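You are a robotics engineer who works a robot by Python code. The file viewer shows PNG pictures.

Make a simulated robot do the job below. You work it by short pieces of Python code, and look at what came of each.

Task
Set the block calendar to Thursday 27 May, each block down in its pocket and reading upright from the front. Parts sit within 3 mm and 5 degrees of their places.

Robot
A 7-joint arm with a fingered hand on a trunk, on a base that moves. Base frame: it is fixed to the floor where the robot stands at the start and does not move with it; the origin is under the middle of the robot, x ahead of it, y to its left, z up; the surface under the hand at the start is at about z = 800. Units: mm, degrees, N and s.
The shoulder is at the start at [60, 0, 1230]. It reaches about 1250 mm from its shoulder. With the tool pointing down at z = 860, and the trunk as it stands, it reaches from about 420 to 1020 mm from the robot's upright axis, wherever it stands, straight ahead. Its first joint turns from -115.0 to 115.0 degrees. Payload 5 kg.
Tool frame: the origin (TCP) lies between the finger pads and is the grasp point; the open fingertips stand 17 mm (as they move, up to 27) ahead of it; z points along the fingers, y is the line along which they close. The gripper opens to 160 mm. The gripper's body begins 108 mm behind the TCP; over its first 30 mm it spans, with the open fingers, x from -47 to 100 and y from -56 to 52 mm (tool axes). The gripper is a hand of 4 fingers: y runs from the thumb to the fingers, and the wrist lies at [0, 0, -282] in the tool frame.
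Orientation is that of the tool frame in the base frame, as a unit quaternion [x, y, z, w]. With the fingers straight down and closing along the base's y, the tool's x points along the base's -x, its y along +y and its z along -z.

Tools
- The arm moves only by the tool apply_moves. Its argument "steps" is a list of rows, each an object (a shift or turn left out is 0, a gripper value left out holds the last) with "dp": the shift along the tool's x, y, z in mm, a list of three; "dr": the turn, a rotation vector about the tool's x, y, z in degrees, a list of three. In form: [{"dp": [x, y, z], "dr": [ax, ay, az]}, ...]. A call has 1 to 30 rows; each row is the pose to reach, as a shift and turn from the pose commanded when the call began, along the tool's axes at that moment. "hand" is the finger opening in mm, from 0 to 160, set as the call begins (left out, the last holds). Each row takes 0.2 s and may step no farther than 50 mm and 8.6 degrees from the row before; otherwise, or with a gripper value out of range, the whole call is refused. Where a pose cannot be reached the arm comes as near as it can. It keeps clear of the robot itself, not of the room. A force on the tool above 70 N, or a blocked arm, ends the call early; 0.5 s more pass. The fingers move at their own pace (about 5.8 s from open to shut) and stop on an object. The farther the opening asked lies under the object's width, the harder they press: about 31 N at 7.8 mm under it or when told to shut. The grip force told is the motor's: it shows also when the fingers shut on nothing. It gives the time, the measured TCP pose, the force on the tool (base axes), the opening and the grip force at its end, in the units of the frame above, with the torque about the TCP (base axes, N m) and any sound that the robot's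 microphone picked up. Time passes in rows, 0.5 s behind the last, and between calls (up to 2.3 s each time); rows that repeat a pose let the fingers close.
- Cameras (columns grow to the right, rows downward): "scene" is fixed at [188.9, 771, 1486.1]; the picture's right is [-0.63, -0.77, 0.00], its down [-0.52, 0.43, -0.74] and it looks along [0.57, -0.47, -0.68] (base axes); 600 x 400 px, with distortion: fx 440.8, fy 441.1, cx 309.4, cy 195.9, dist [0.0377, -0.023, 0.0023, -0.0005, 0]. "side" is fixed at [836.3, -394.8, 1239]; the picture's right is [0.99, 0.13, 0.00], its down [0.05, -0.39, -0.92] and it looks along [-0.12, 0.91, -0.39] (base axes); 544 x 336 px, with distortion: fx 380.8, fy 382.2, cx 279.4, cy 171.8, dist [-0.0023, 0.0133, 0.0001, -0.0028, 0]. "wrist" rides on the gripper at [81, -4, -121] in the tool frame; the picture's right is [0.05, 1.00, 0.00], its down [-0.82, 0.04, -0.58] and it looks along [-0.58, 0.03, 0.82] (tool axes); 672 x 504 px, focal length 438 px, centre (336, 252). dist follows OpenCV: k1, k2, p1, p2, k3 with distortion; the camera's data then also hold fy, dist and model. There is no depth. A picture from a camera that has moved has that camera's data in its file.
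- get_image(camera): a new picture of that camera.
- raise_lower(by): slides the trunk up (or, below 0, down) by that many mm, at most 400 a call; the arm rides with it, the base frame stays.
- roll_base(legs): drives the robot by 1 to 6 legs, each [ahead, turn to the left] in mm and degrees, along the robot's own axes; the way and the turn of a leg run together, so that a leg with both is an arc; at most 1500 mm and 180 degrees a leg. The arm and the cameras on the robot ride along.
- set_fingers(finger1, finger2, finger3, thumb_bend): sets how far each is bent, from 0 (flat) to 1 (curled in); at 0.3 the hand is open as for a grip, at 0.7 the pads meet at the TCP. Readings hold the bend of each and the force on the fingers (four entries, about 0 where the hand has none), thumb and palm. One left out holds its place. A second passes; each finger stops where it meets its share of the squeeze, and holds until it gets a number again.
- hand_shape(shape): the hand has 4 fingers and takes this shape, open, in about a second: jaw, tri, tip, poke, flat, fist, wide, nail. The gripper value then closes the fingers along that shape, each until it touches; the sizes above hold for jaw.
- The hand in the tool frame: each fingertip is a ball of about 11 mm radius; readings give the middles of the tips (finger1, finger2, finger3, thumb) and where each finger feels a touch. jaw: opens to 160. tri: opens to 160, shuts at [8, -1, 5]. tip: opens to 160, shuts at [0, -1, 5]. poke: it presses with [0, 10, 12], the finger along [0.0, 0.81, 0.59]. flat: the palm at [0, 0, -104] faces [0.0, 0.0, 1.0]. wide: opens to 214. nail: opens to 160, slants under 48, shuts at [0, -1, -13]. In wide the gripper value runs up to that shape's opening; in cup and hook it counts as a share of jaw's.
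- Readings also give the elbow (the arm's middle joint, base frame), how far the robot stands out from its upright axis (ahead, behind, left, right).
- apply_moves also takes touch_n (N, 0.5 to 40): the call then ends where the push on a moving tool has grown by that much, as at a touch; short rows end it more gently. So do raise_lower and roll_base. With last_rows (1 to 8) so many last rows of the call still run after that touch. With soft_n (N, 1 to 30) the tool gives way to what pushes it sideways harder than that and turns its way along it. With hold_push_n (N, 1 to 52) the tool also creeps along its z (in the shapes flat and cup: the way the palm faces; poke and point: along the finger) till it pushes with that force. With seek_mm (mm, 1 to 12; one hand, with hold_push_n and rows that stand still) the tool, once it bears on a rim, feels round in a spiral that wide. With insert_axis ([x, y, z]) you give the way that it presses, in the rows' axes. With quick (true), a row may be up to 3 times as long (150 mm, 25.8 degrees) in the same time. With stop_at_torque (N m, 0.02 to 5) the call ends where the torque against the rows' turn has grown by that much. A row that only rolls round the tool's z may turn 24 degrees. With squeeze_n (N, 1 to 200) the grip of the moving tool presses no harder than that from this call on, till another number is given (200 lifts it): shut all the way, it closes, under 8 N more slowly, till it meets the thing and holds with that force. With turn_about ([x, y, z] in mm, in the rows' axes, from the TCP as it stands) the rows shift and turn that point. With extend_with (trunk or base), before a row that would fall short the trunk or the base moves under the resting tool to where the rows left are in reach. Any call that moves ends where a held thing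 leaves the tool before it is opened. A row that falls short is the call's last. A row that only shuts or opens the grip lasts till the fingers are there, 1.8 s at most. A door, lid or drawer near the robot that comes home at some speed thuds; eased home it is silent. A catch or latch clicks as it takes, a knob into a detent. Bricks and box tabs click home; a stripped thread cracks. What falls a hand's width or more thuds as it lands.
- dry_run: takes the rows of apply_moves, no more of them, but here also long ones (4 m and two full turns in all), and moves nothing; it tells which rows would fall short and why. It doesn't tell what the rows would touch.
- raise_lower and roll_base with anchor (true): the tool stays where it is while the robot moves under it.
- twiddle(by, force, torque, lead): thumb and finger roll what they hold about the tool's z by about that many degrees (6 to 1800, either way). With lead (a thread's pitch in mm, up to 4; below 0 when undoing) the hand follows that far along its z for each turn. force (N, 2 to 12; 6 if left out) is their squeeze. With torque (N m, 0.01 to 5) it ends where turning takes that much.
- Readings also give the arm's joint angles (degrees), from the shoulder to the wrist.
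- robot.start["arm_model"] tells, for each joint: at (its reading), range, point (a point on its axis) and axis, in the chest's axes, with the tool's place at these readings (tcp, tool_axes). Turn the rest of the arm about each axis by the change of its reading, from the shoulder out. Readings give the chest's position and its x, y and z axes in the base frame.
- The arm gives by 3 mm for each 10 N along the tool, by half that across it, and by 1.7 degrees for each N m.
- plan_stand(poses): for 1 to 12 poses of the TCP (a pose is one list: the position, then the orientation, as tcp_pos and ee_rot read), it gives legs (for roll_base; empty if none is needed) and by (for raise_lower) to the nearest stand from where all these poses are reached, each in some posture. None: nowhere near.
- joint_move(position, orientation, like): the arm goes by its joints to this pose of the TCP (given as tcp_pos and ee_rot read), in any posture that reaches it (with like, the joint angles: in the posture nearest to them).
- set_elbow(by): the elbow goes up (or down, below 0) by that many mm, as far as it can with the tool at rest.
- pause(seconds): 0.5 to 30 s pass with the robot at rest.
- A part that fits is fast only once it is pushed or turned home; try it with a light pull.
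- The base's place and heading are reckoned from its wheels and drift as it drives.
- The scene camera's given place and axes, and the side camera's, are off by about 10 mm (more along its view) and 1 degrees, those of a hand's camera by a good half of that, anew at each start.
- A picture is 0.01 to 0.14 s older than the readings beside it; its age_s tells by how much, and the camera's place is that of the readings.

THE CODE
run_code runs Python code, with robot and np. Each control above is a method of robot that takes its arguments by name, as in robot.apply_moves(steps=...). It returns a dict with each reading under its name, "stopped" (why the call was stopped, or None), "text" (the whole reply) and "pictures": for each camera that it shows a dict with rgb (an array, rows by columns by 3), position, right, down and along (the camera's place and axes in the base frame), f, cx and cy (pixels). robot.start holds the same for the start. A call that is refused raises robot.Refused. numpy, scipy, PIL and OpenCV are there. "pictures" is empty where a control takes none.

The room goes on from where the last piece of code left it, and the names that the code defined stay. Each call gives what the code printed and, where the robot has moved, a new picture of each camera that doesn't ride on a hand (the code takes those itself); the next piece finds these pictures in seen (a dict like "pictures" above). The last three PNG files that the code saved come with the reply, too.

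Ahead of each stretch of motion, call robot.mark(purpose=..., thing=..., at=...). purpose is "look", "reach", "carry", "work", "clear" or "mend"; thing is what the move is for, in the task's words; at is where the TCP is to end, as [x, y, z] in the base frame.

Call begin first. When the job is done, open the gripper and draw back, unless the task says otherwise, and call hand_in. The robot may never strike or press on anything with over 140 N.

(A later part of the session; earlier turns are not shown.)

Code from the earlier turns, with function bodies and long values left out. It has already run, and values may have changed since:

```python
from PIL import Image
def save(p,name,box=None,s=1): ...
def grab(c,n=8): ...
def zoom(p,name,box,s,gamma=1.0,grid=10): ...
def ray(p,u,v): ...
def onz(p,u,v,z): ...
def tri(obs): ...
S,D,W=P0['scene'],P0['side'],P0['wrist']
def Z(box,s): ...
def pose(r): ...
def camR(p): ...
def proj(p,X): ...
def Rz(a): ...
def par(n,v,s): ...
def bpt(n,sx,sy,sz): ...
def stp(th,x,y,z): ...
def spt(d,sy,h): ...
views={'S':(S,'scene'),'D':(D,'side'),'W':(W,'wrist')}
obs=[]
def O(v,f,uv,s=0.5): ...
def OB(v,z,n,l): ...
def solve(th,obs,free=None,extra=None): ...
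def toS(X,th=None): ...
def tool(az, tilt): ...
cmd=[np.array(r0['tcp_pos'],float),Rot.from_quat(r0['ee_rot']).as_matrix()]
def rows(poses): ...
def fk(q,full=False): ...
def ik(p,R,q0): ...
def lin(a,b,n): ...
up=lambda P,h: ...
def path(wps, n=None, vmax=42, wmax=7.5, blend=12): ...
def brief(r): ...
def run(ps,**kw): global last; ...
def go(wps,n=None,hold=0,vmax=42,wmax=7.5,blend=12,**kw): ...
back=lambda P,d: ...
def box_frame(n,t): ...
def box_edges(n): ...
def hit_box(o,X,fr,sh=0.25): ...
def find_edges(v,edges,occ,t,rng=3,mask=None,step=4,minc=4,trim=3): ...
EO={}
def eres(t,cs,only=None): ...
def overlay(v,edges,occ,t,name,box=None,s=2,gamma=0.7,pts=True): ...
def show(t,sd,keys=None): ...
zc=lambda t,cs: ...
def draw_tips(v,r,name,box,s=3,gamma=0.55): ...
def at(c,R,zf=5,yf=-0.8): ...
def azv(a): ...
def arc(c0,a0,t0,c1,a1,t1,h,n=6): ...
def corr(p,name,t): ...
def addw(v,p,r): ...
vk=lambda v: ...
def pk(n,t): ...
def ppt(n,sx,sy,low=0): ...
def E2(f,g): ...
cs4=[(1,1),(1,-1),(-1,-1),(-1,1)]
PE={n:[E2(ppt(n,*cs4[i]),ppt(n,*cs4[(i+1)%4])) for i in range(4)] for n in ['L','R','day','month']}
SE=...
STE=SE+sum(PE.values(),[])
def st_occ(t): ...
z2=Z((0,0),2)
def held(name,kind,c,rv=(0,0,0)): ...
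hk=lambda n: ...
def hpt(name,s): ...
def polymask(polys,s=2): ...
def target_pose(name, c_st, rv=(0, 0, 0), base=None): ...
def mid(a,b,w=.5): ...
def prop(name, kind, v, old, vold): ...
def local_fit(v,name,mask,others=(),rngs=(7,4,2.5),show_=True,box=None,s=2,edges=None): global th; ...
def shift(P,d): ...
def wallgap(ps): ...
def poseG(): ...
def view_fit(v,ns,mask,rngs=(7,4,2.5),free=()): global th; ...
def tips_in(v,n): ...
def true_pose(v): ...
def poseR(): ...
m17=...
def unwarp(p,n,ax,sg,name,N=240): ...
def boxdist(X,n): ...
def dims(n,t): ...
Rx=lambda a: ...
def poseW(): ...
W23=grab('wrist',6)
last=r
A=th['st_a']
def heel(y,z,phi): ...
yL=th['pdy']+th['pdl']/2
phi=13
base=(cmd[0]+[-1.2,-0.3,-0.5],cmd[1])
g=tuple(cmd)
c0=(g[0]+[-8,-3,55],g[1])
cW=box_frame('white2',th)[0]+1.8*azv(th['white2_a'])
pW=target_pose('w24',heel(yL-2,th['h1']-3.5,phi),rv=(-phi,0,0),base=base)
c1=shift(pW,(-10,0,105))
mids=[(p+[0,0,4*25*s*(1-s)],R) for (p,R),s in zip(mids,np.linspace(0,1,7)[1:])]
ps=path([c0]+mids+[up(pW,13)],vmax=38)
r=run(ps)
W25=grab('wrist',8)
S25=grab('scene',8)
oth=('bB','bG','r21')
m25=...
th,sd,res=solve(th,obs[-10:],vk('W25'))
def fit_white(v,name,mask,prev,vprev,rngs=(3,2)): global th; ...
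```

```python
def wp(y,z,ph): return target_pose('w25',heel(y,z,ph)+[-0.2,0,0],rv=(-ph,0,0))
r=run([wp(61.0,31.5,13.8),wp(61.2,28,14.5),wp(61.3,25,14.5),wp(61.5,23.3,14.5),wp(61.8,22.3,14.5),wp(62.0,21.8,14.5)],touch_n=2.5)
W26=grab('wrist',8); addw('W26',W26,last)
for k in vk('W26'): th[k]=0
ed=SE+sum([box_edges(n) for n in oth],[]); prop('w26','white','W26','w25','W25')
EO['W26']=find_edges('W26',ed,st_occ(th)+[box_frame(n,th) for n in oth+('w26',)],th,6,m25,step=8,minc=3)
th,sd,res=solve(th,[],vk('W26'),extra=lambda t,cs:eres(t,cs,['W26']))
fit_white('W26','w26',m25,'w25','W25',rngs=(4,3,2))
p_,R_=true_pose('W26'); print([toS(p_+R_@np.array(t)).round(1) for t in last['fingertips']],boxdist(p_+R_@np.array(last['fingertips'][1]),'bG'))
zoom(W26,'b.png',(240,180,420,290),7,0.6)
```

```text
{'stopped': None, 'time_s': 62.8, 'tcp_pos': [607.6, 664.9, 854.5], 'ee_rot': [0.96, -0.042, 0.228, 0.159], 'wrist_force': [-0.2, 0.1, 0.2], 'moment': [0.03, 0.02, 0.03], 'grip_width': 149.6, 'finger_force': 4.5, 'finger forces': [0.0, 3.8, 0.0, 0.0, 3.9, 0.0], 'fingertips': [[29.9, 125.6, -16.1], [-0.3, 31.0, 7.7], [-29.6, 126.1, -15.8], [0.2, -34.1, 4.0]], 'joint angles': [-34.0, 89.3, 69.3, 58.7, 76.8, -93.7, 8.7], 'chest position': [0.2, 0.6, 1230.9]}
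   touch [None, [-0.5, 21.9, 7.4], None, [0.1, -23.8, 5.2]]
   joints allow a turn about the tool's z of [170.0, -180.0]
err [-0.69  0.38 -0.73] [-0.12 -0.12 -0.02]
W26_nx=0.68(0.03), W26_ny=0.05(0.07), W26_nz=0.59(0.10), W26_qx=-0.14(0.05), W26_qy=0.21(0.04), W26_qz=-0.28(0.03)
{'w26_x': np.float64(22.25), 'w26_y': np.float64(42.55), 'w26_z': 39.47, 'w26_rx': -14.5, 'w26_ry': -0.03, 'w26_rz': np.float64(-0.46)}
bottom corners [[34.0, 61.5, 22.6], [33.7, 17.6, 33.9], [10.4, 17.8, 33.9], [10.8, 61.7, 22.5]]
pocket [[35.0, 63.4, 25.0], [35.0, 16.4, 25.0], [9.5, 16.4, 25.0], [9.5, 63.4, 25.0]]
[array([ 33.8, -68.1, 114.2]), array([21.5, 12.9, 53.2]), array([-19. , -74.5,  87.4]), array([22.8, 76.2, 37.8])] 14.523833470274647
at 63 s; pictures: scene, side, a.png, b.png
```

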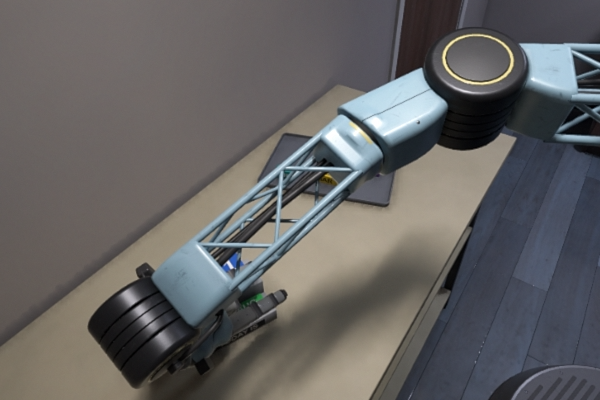

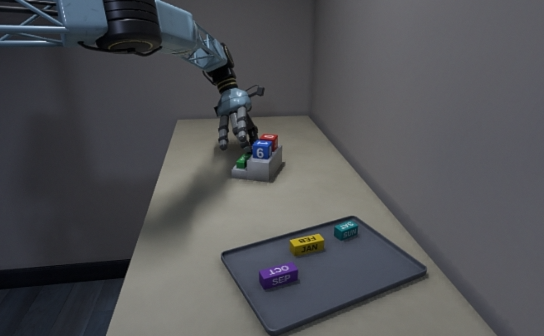

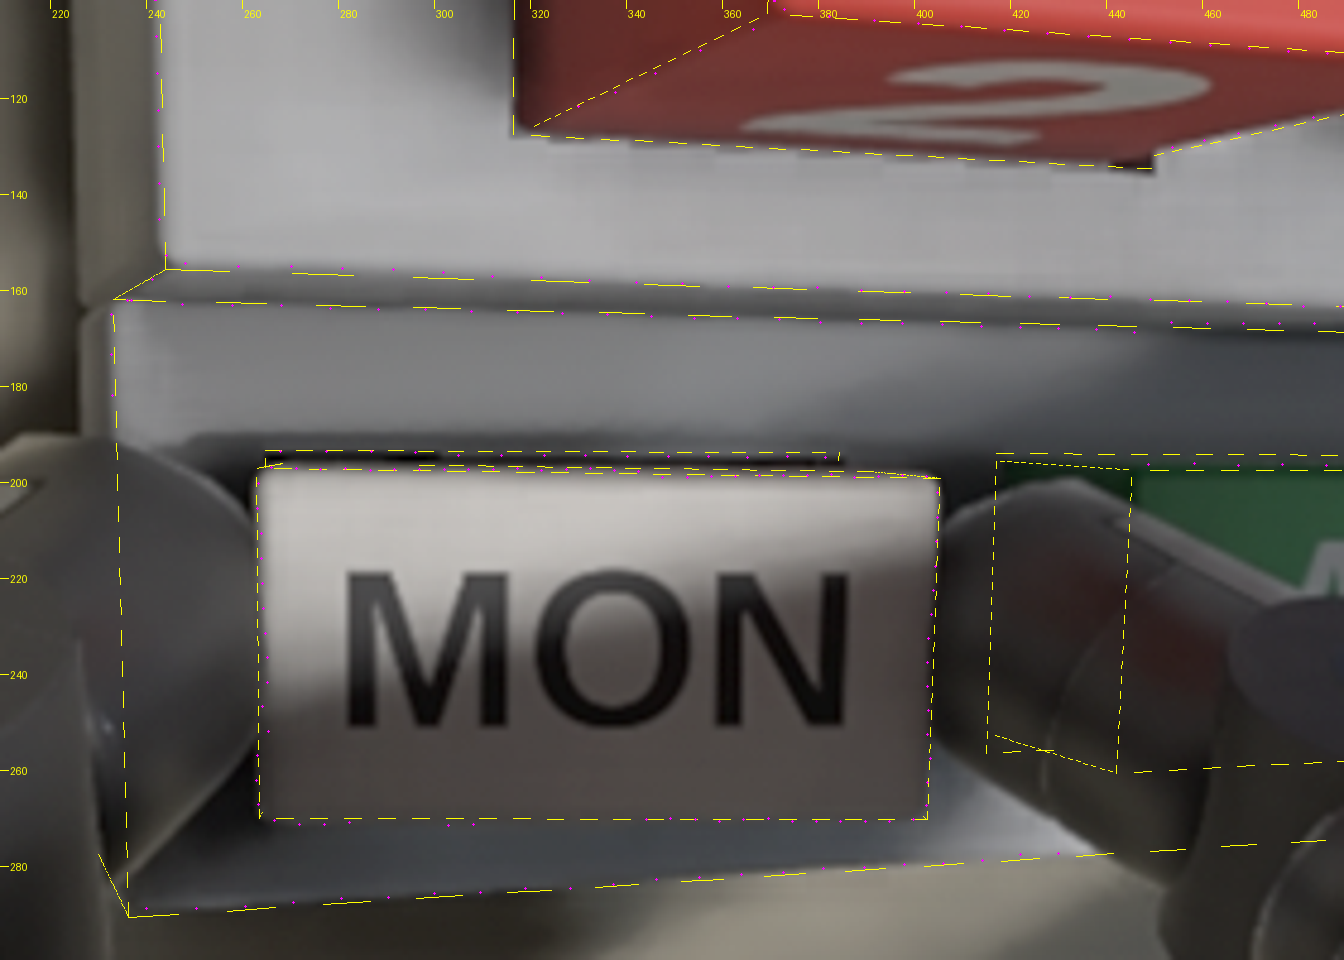

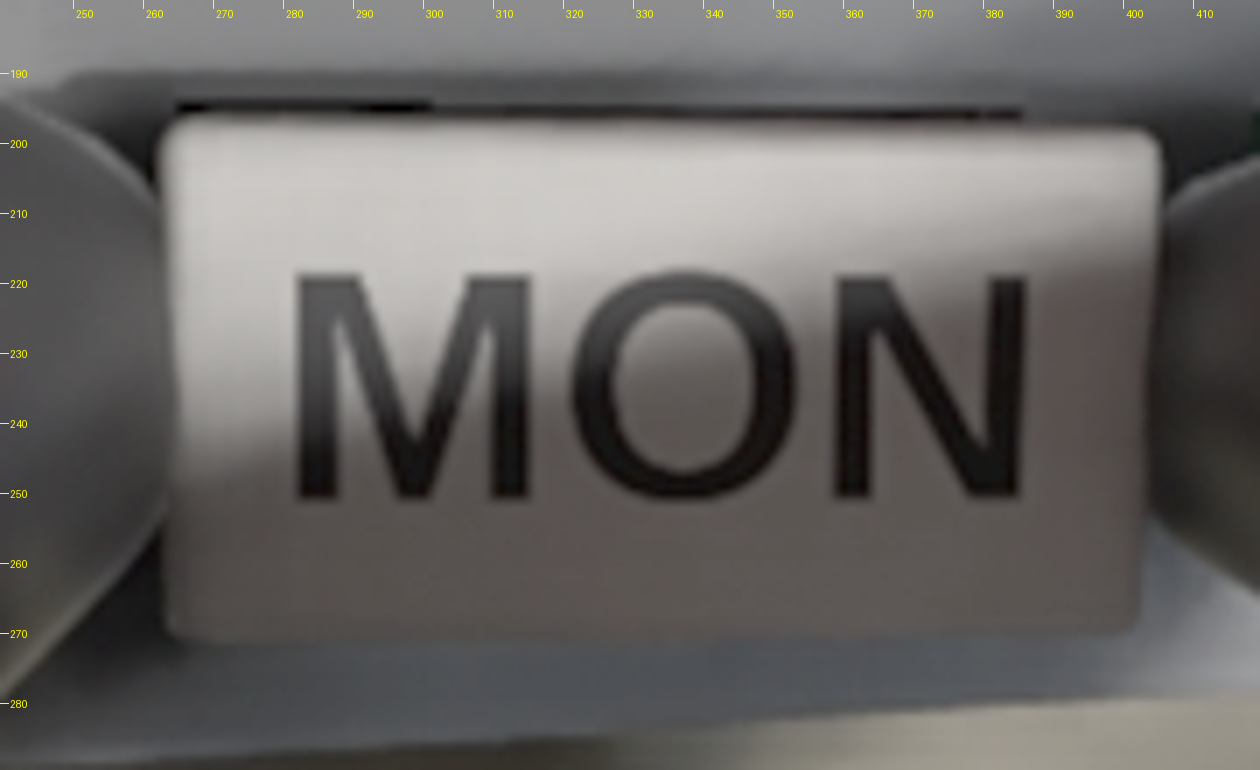

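```python
B=tuple(cmd)
r=run([shift(B,(-0.15,0.9,-0.6))],touch_n=2.5)
robot.mark(purpose="clear",thing="white weekday block (THU)",at=shift(cmd,(-70,0,130))[0].round().tolist())
r=robot.set_fingers(finger2=0.573,thumb_bend=0.565); last=r; brief(r); print(r['bend'])
W27=grab('wrist',8); addw('W27',W27,last)
zoom(W27,'a.png',(200,120,500,310),4.5,0.6); zoom(grab('side',8),'b.png',(220,125,295,190),12,0.7)
```

```text
{'stopped': None, 'time_s': 63.4, 'tcp_pos': [607.9, 665.3, 854.2], 'ee_rot': [0.96, -0.042, 0.228, 0.159], 'wrist_force': [-0.4, -0.4, -0.1], 'moment': [-0.05, 0.01, 0.01], 'grip_width': 149.6, 'finger_force': 3.8, 'finger forces': [0.0, 4.0, 0.0, 0.0, 4.0, 0.0], 'fingertips': [[29.9, 125.6, -16.1], [-0.3, 31.0, 7.7], [-29.6, 126.1, -15.8], [0.2, -34.1, 4.0]], 'joint angles': [-34.0, 89.3, 69.3, 58.6, 76.8, -93.6, 8.7], 'chest position': [0.2, 0.6, 1230.9]}
   touch [None, [0.0, 22.7, 7.7], None, [0.0, -25.3, 4.9]]
   joints allow a turn about the tool's z of [170.0, -180.0]
err [-0.35 -0.13 -0.43] [-0.12 -0.12 -0.02]
{'stopped': None, 'time_s': 64.7, 'tcp_pos': [607.9, 665.4, 854.1], 'ee_rot': [0.96, -0.042, 0.228, 0.159], 'wrist_force': [-0.1, 1.5, 0.4], 'moment': [0.01, 0.01, -0.01], 'grip_width': 156.3, 'finger_force': 0.1, 'finger forces': [0.1, 0.0, 0.0, 0.1, 0.1, 0.0], 'fingertips': [[29.9, 125.6, -16.1], [0.2, 36.2, 6.8], [-29.6, 126.1, -15.8], [-0.2, -40.8, 3.5]], 'joint angles': [-34.0, 89.4, 69.3, 58.5, 76.8, -93.6, 8.6], 'chest position': [0.2, 0.6, 1230.9]}
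   mean force [0.16, -0.06, -0.04]
[0.0, 0.57, 0.0, 0.55]
at 65 s; pictures: scene, side, a.png, b.png
```

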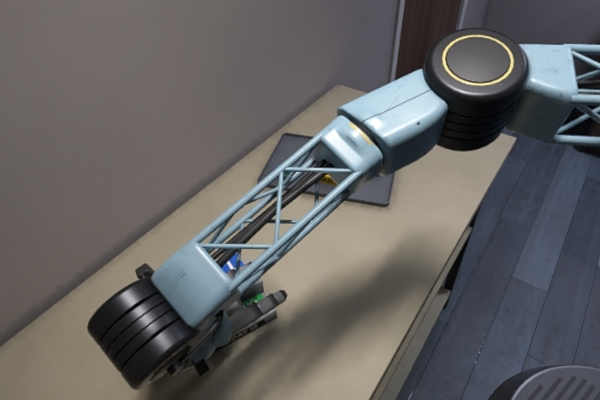

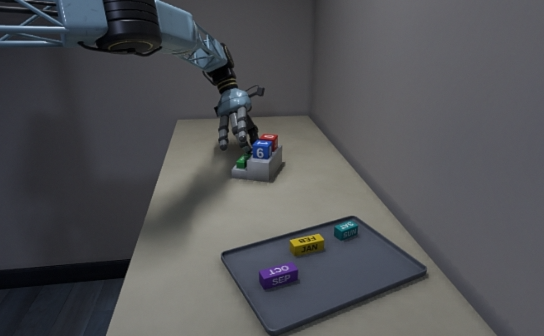

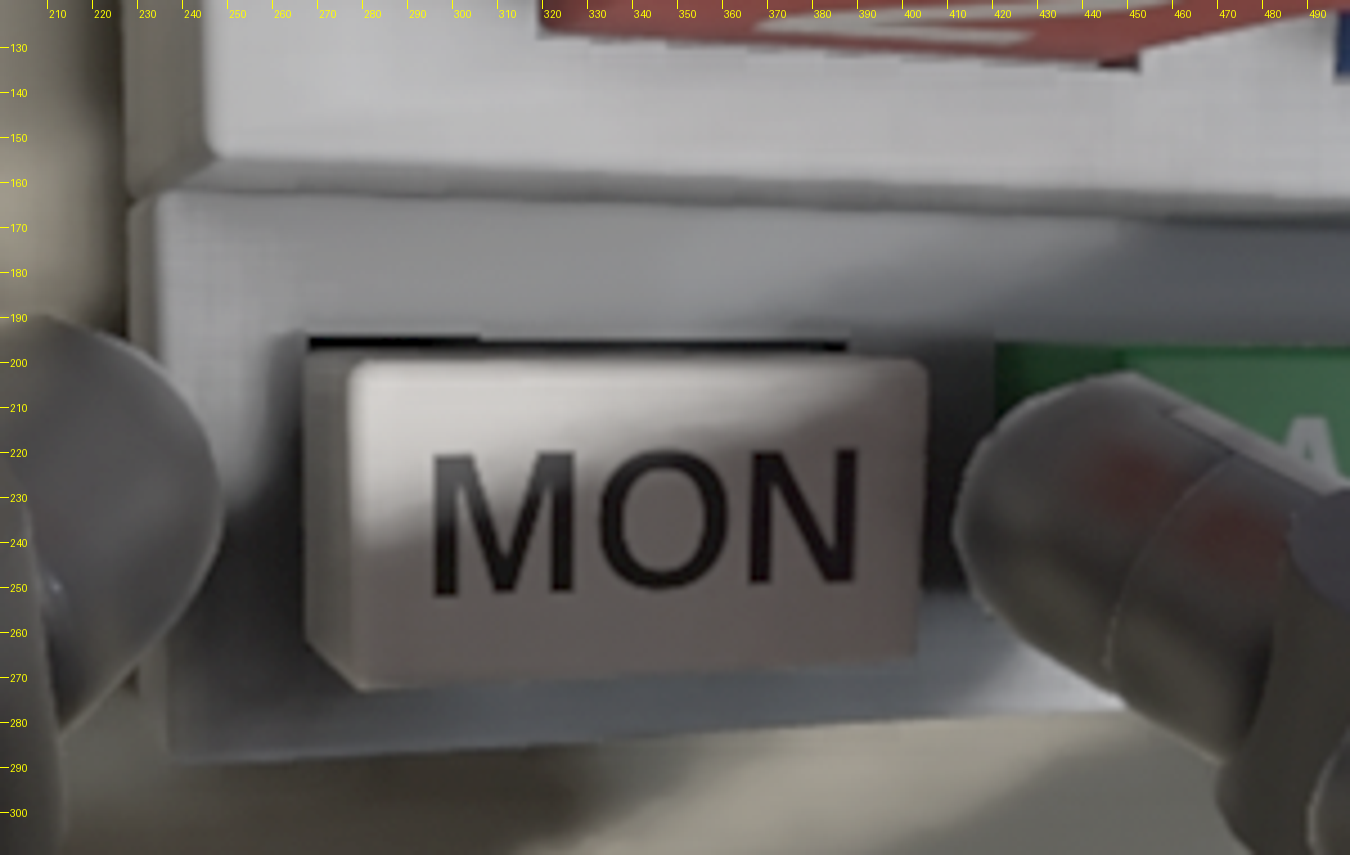

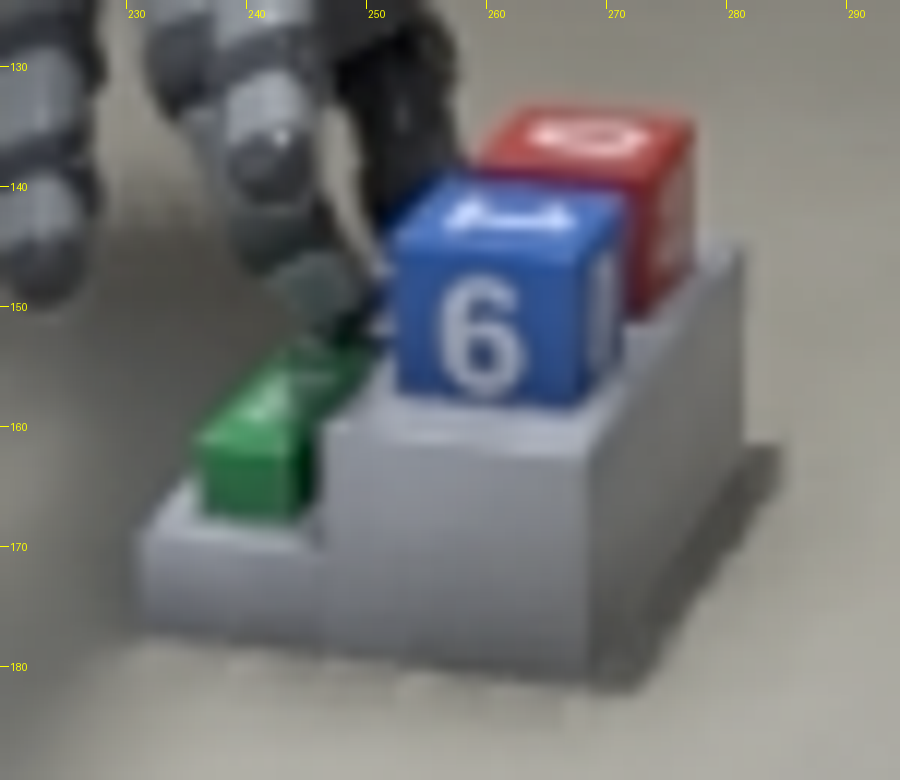

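```python
end=(stp(th,-70,5,125),tool(th['st_a'],-62))
robot.mark(purpose="clear",thing="white weekday block (THU)",at=end[0].round().tolist())
r=go([shift(cmd,(-4,2,42)),end],blend=9)
W28=grab('wrist',10); addw('W28',W28,last); S28=grab('scene',10); D28=grab('side',10)
zoom(W28,'a.png',(170,0,500,250),4,0.8,50)
```

```text
{'stopped': None, 'time_s': 66.6, 'tcp_pos': [514.2, 636.2, 930.4], 'ee_rot': [0.856, -0.053, 0.514, 0.029], 'wrist_force': [-0.3, -0.7, -0.8], 'moment': [0.01, -0.01, 0.01], 'grip_width': 156.3, 'finger_force': 0.0, 'finger forces': [0.0, 0.1, 0.1, 0.0, 0.1, 0.1], 'fingertips': [[29.9, 125.6, -16.1], [0.4, 37.2, 7.1], [-29.6, 126.1, -15.8], [-0.2, -40.8, 3.5]], 'joint angles': [-36.1, 77.0, 55.1, 94.4, 58.5, -100.8, 49.9], 'chest position': [0.1, 0.5, 1230.6]}
   joints allow a turn about the tool's z of [130.0, -230.0]
err [-0.49  0.32  1.15] [0.28 0.02 0.15]
at 67 s; pictures: scene, side, a.png
```

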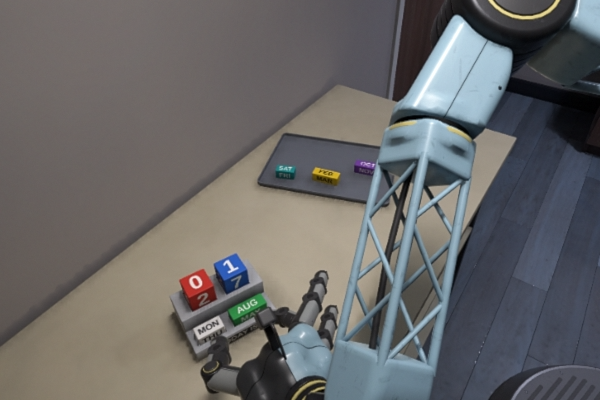

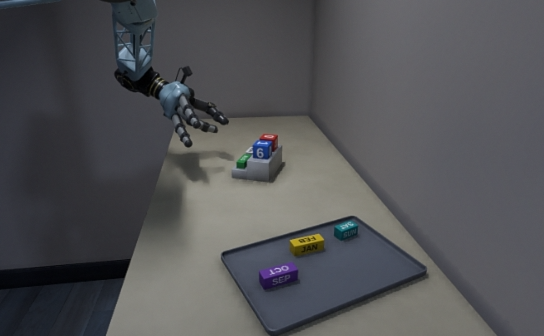

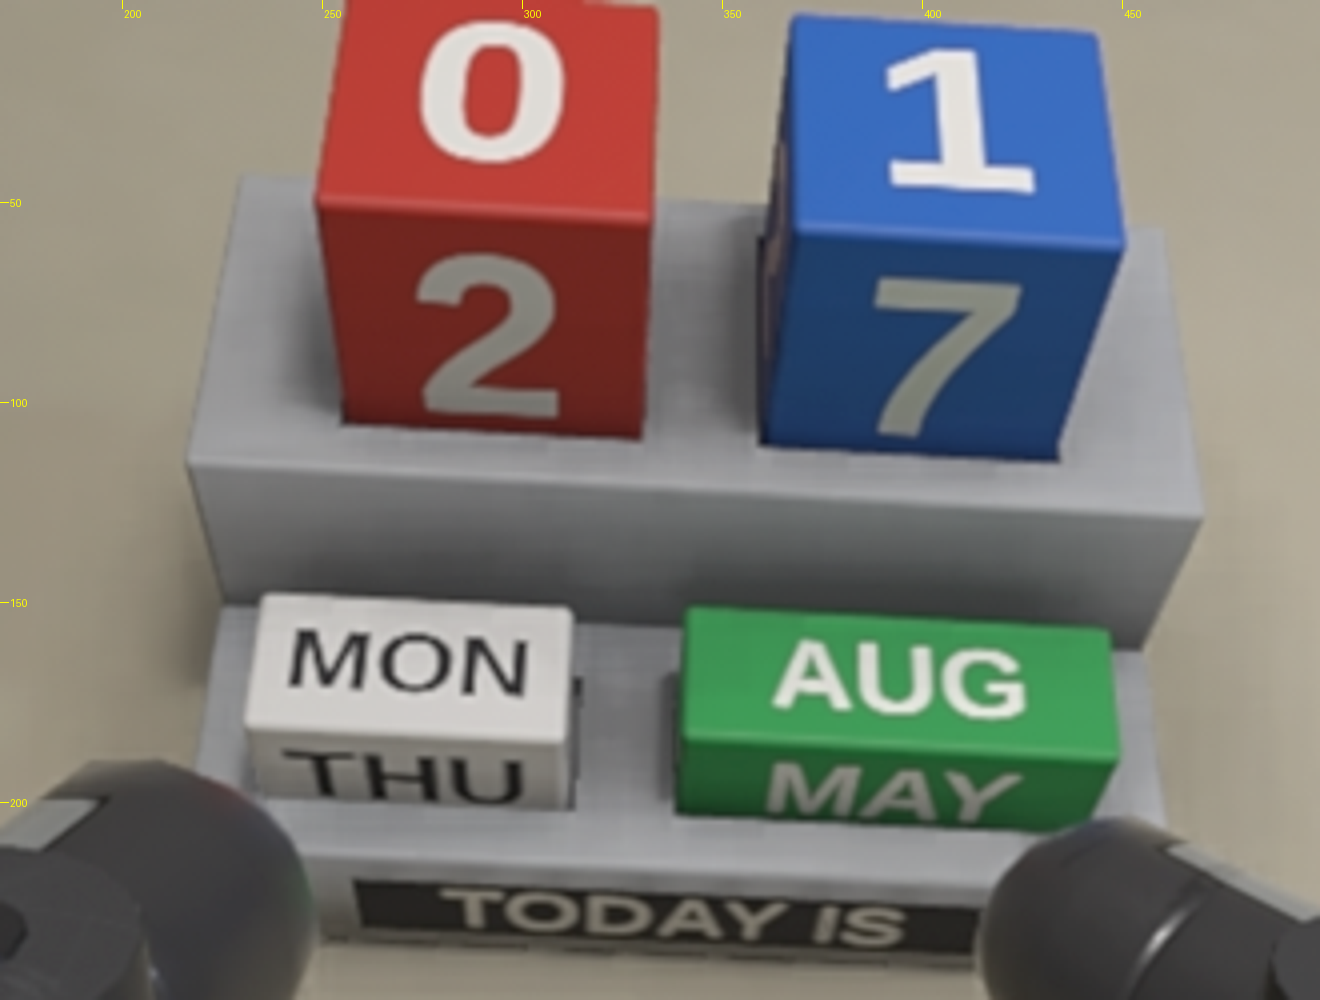

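```python
views['S28']=(S28,'scene');views['D28']=(D28,'side')
fin=dict(fR=('red','L'),fB=('blue','R'),fW=('white','day'),fG=('green','month'))
for n,(k,p_) in fin.items():
    x,y,_,_,h,dp=pk(p_,th); held(n,k,(x,y+(0.8 if n=='fW' else 0),h-(5 if k in('red','blue') else 3.7)+dims(k,th)[2]/2))
FE=sum([box_edges(n) for n in fin],[])
for rg in(4,2.5):
    oc=st_occ(th)+[box_frame(n,th) for n in fin]
    for v in('W27','W28'):
        EO[v]=find_edges(v,SE+box_edges('fR')+box_edges('fB'),oc,th,rg+(2 if v=='W27' else 0),m17,step=6,minc=3)
        th,sd,res=solve(th,[],vk(v),extra=lambda t,cs:eres(t,cs,[v]))
for rg in(2,1.5):
    oc=st_occ(th)+[box_frame(n,th) for n in fin]
    EO['fin']=find_edges('W28',FE,oc,th,rg,m17,step=5)+find_edges('W27',FE,oc,th,rg,m17,step=6)+find_edges('D28',FE,oc,th,1.2,step=3)
    th,sd,res=solve(th,[],sum([hk(n) for n in fin],[]),extra=lambda t,cs:eres(t,cs,['fin']))
for n,(k,p_) in fin.items():
    x,y,_,_,h,dp=pk(p_,th); print(k,'off',round(th[n+'_x']-x,1),round(th[n+'_y']-y,1),'sunk',round(h+dims(k,th)[2]/2-th[n+'_z'],1),'of',round(dp,1),'angles',[round(float(th[n+'_r'+a]),1) for a in 'xyz'])
rest=['teal','purple','yellow']; oc2=oc+[box_frame(n,th) for n in rest]; E_=SE+FE+sum([box_edges(n) for n in rest],[])
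overlay('W28',STE+FE,oc,th,'a.png',(170,0,500,250),4,pts=False)
overlay('D28',E_,oc2,th,'b.png',(200,120,440,336),4.5,pts=False)
Image.fromarray(np.clip(abs(D28['rgb'].astype(int)-D['rgb'])*4,0,255).astype(np.uint8)).resize((1088,672)).save('c.png')
```

```text
red off 0.0 0.0 sunk 5.0 of 4.9 angles [-0.0, -0.1, 0.4]
blue off 0.0 -0.3 sunk 5.3 of 4.9 angles [-0.1, 0.2, 0.3]
white off -0.7 0.6 sunk 3.9 of 4.3 angles [-0.5, -0.7, 0.1]
green off 0.4 0.1 sunk 3.9 of 4.3 angles [-0.7, -0.5, -0.5]
at 67 s; pictures: a.png, b.png, c.png
```

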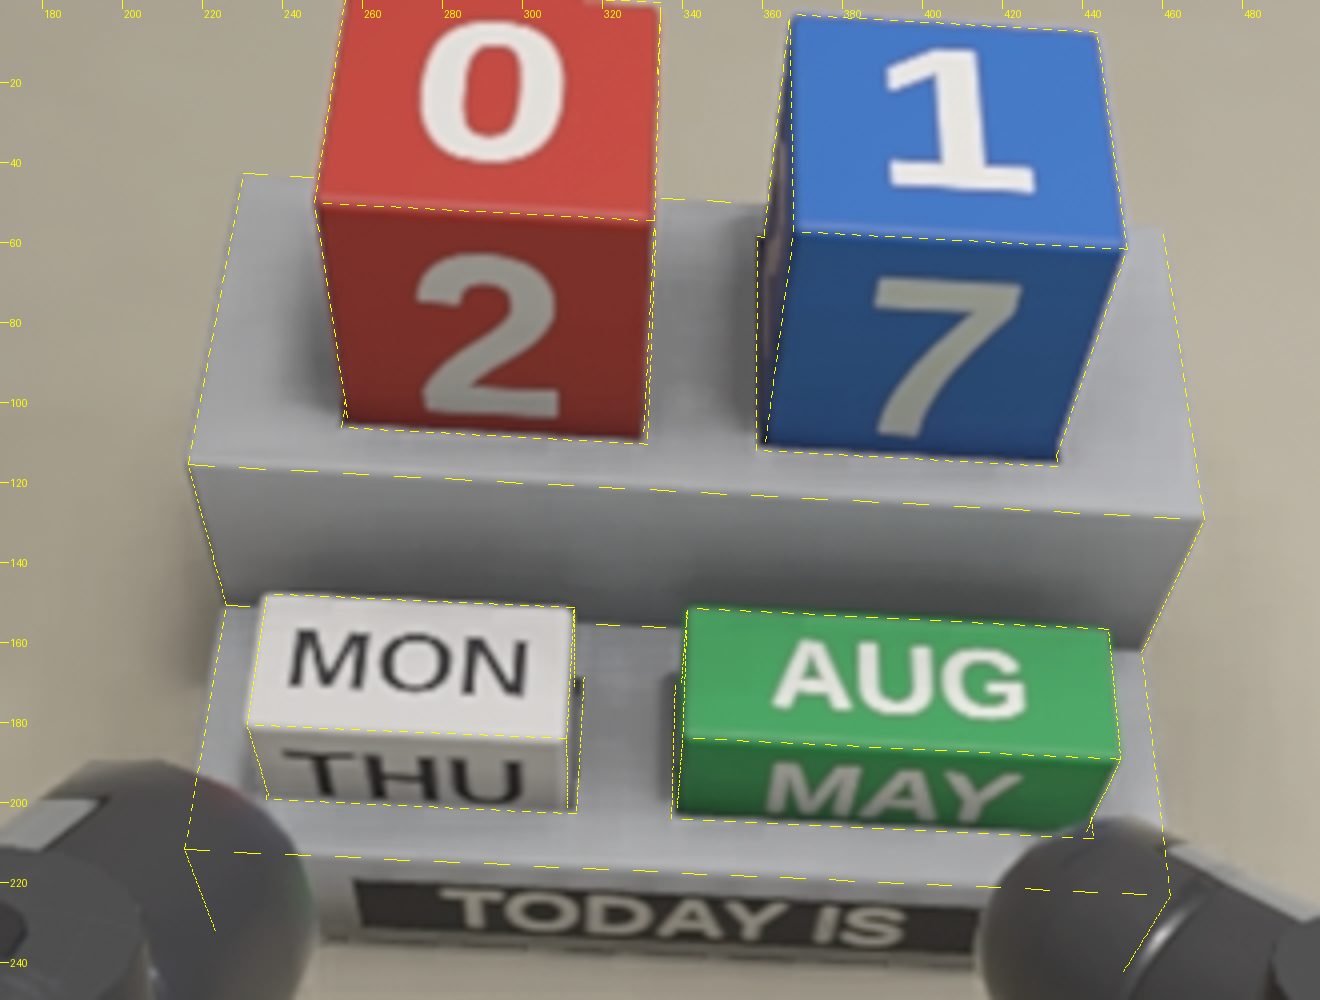

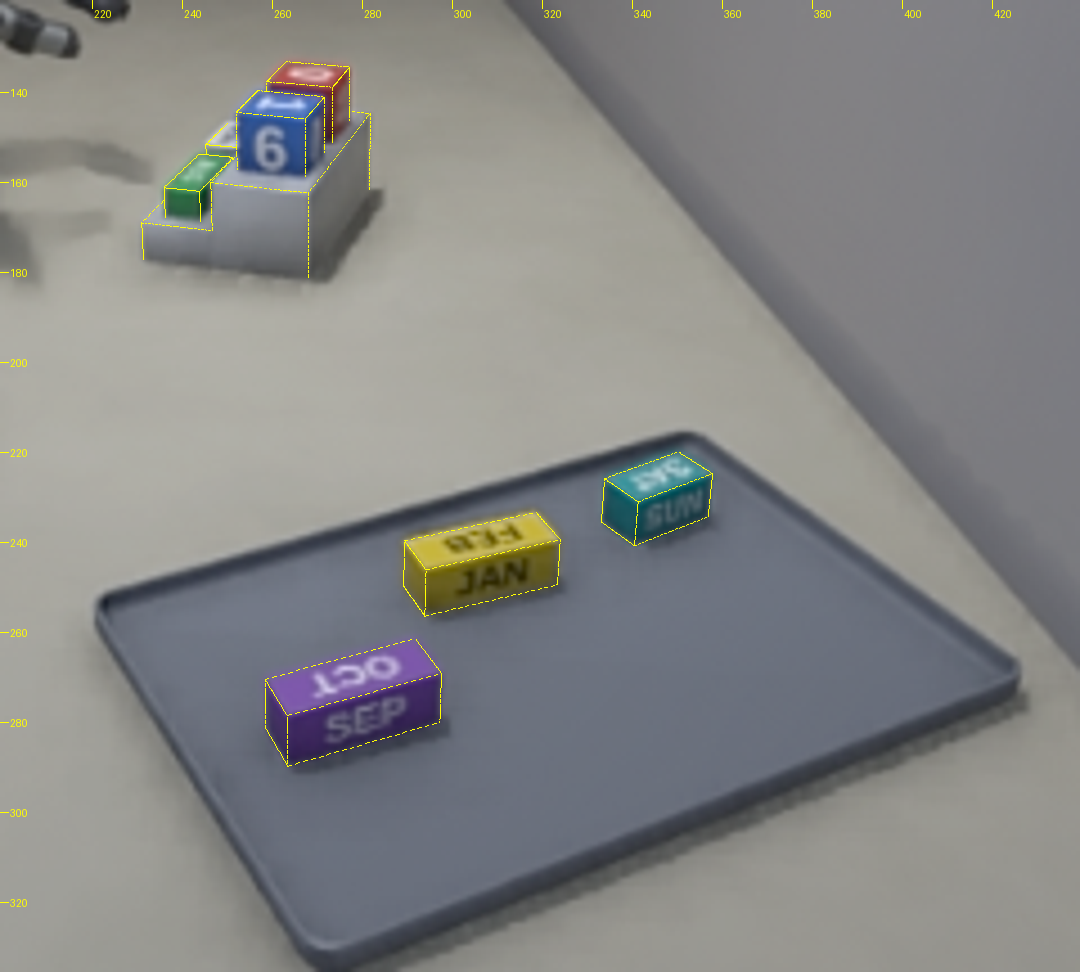

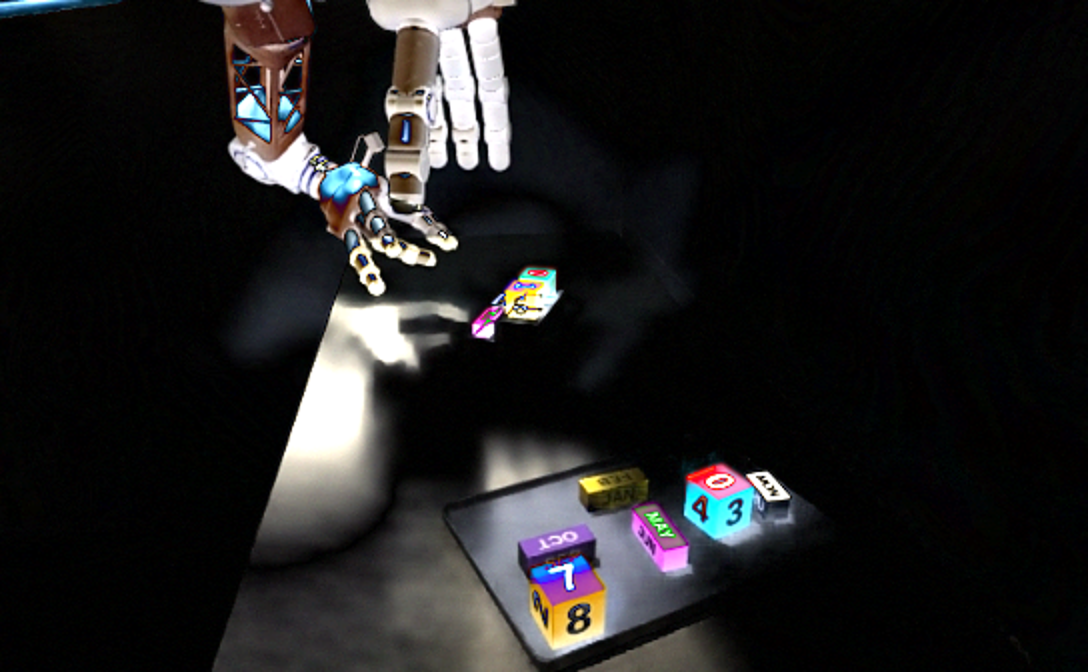

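Request:
hand_in()

```text
Handed in.
```

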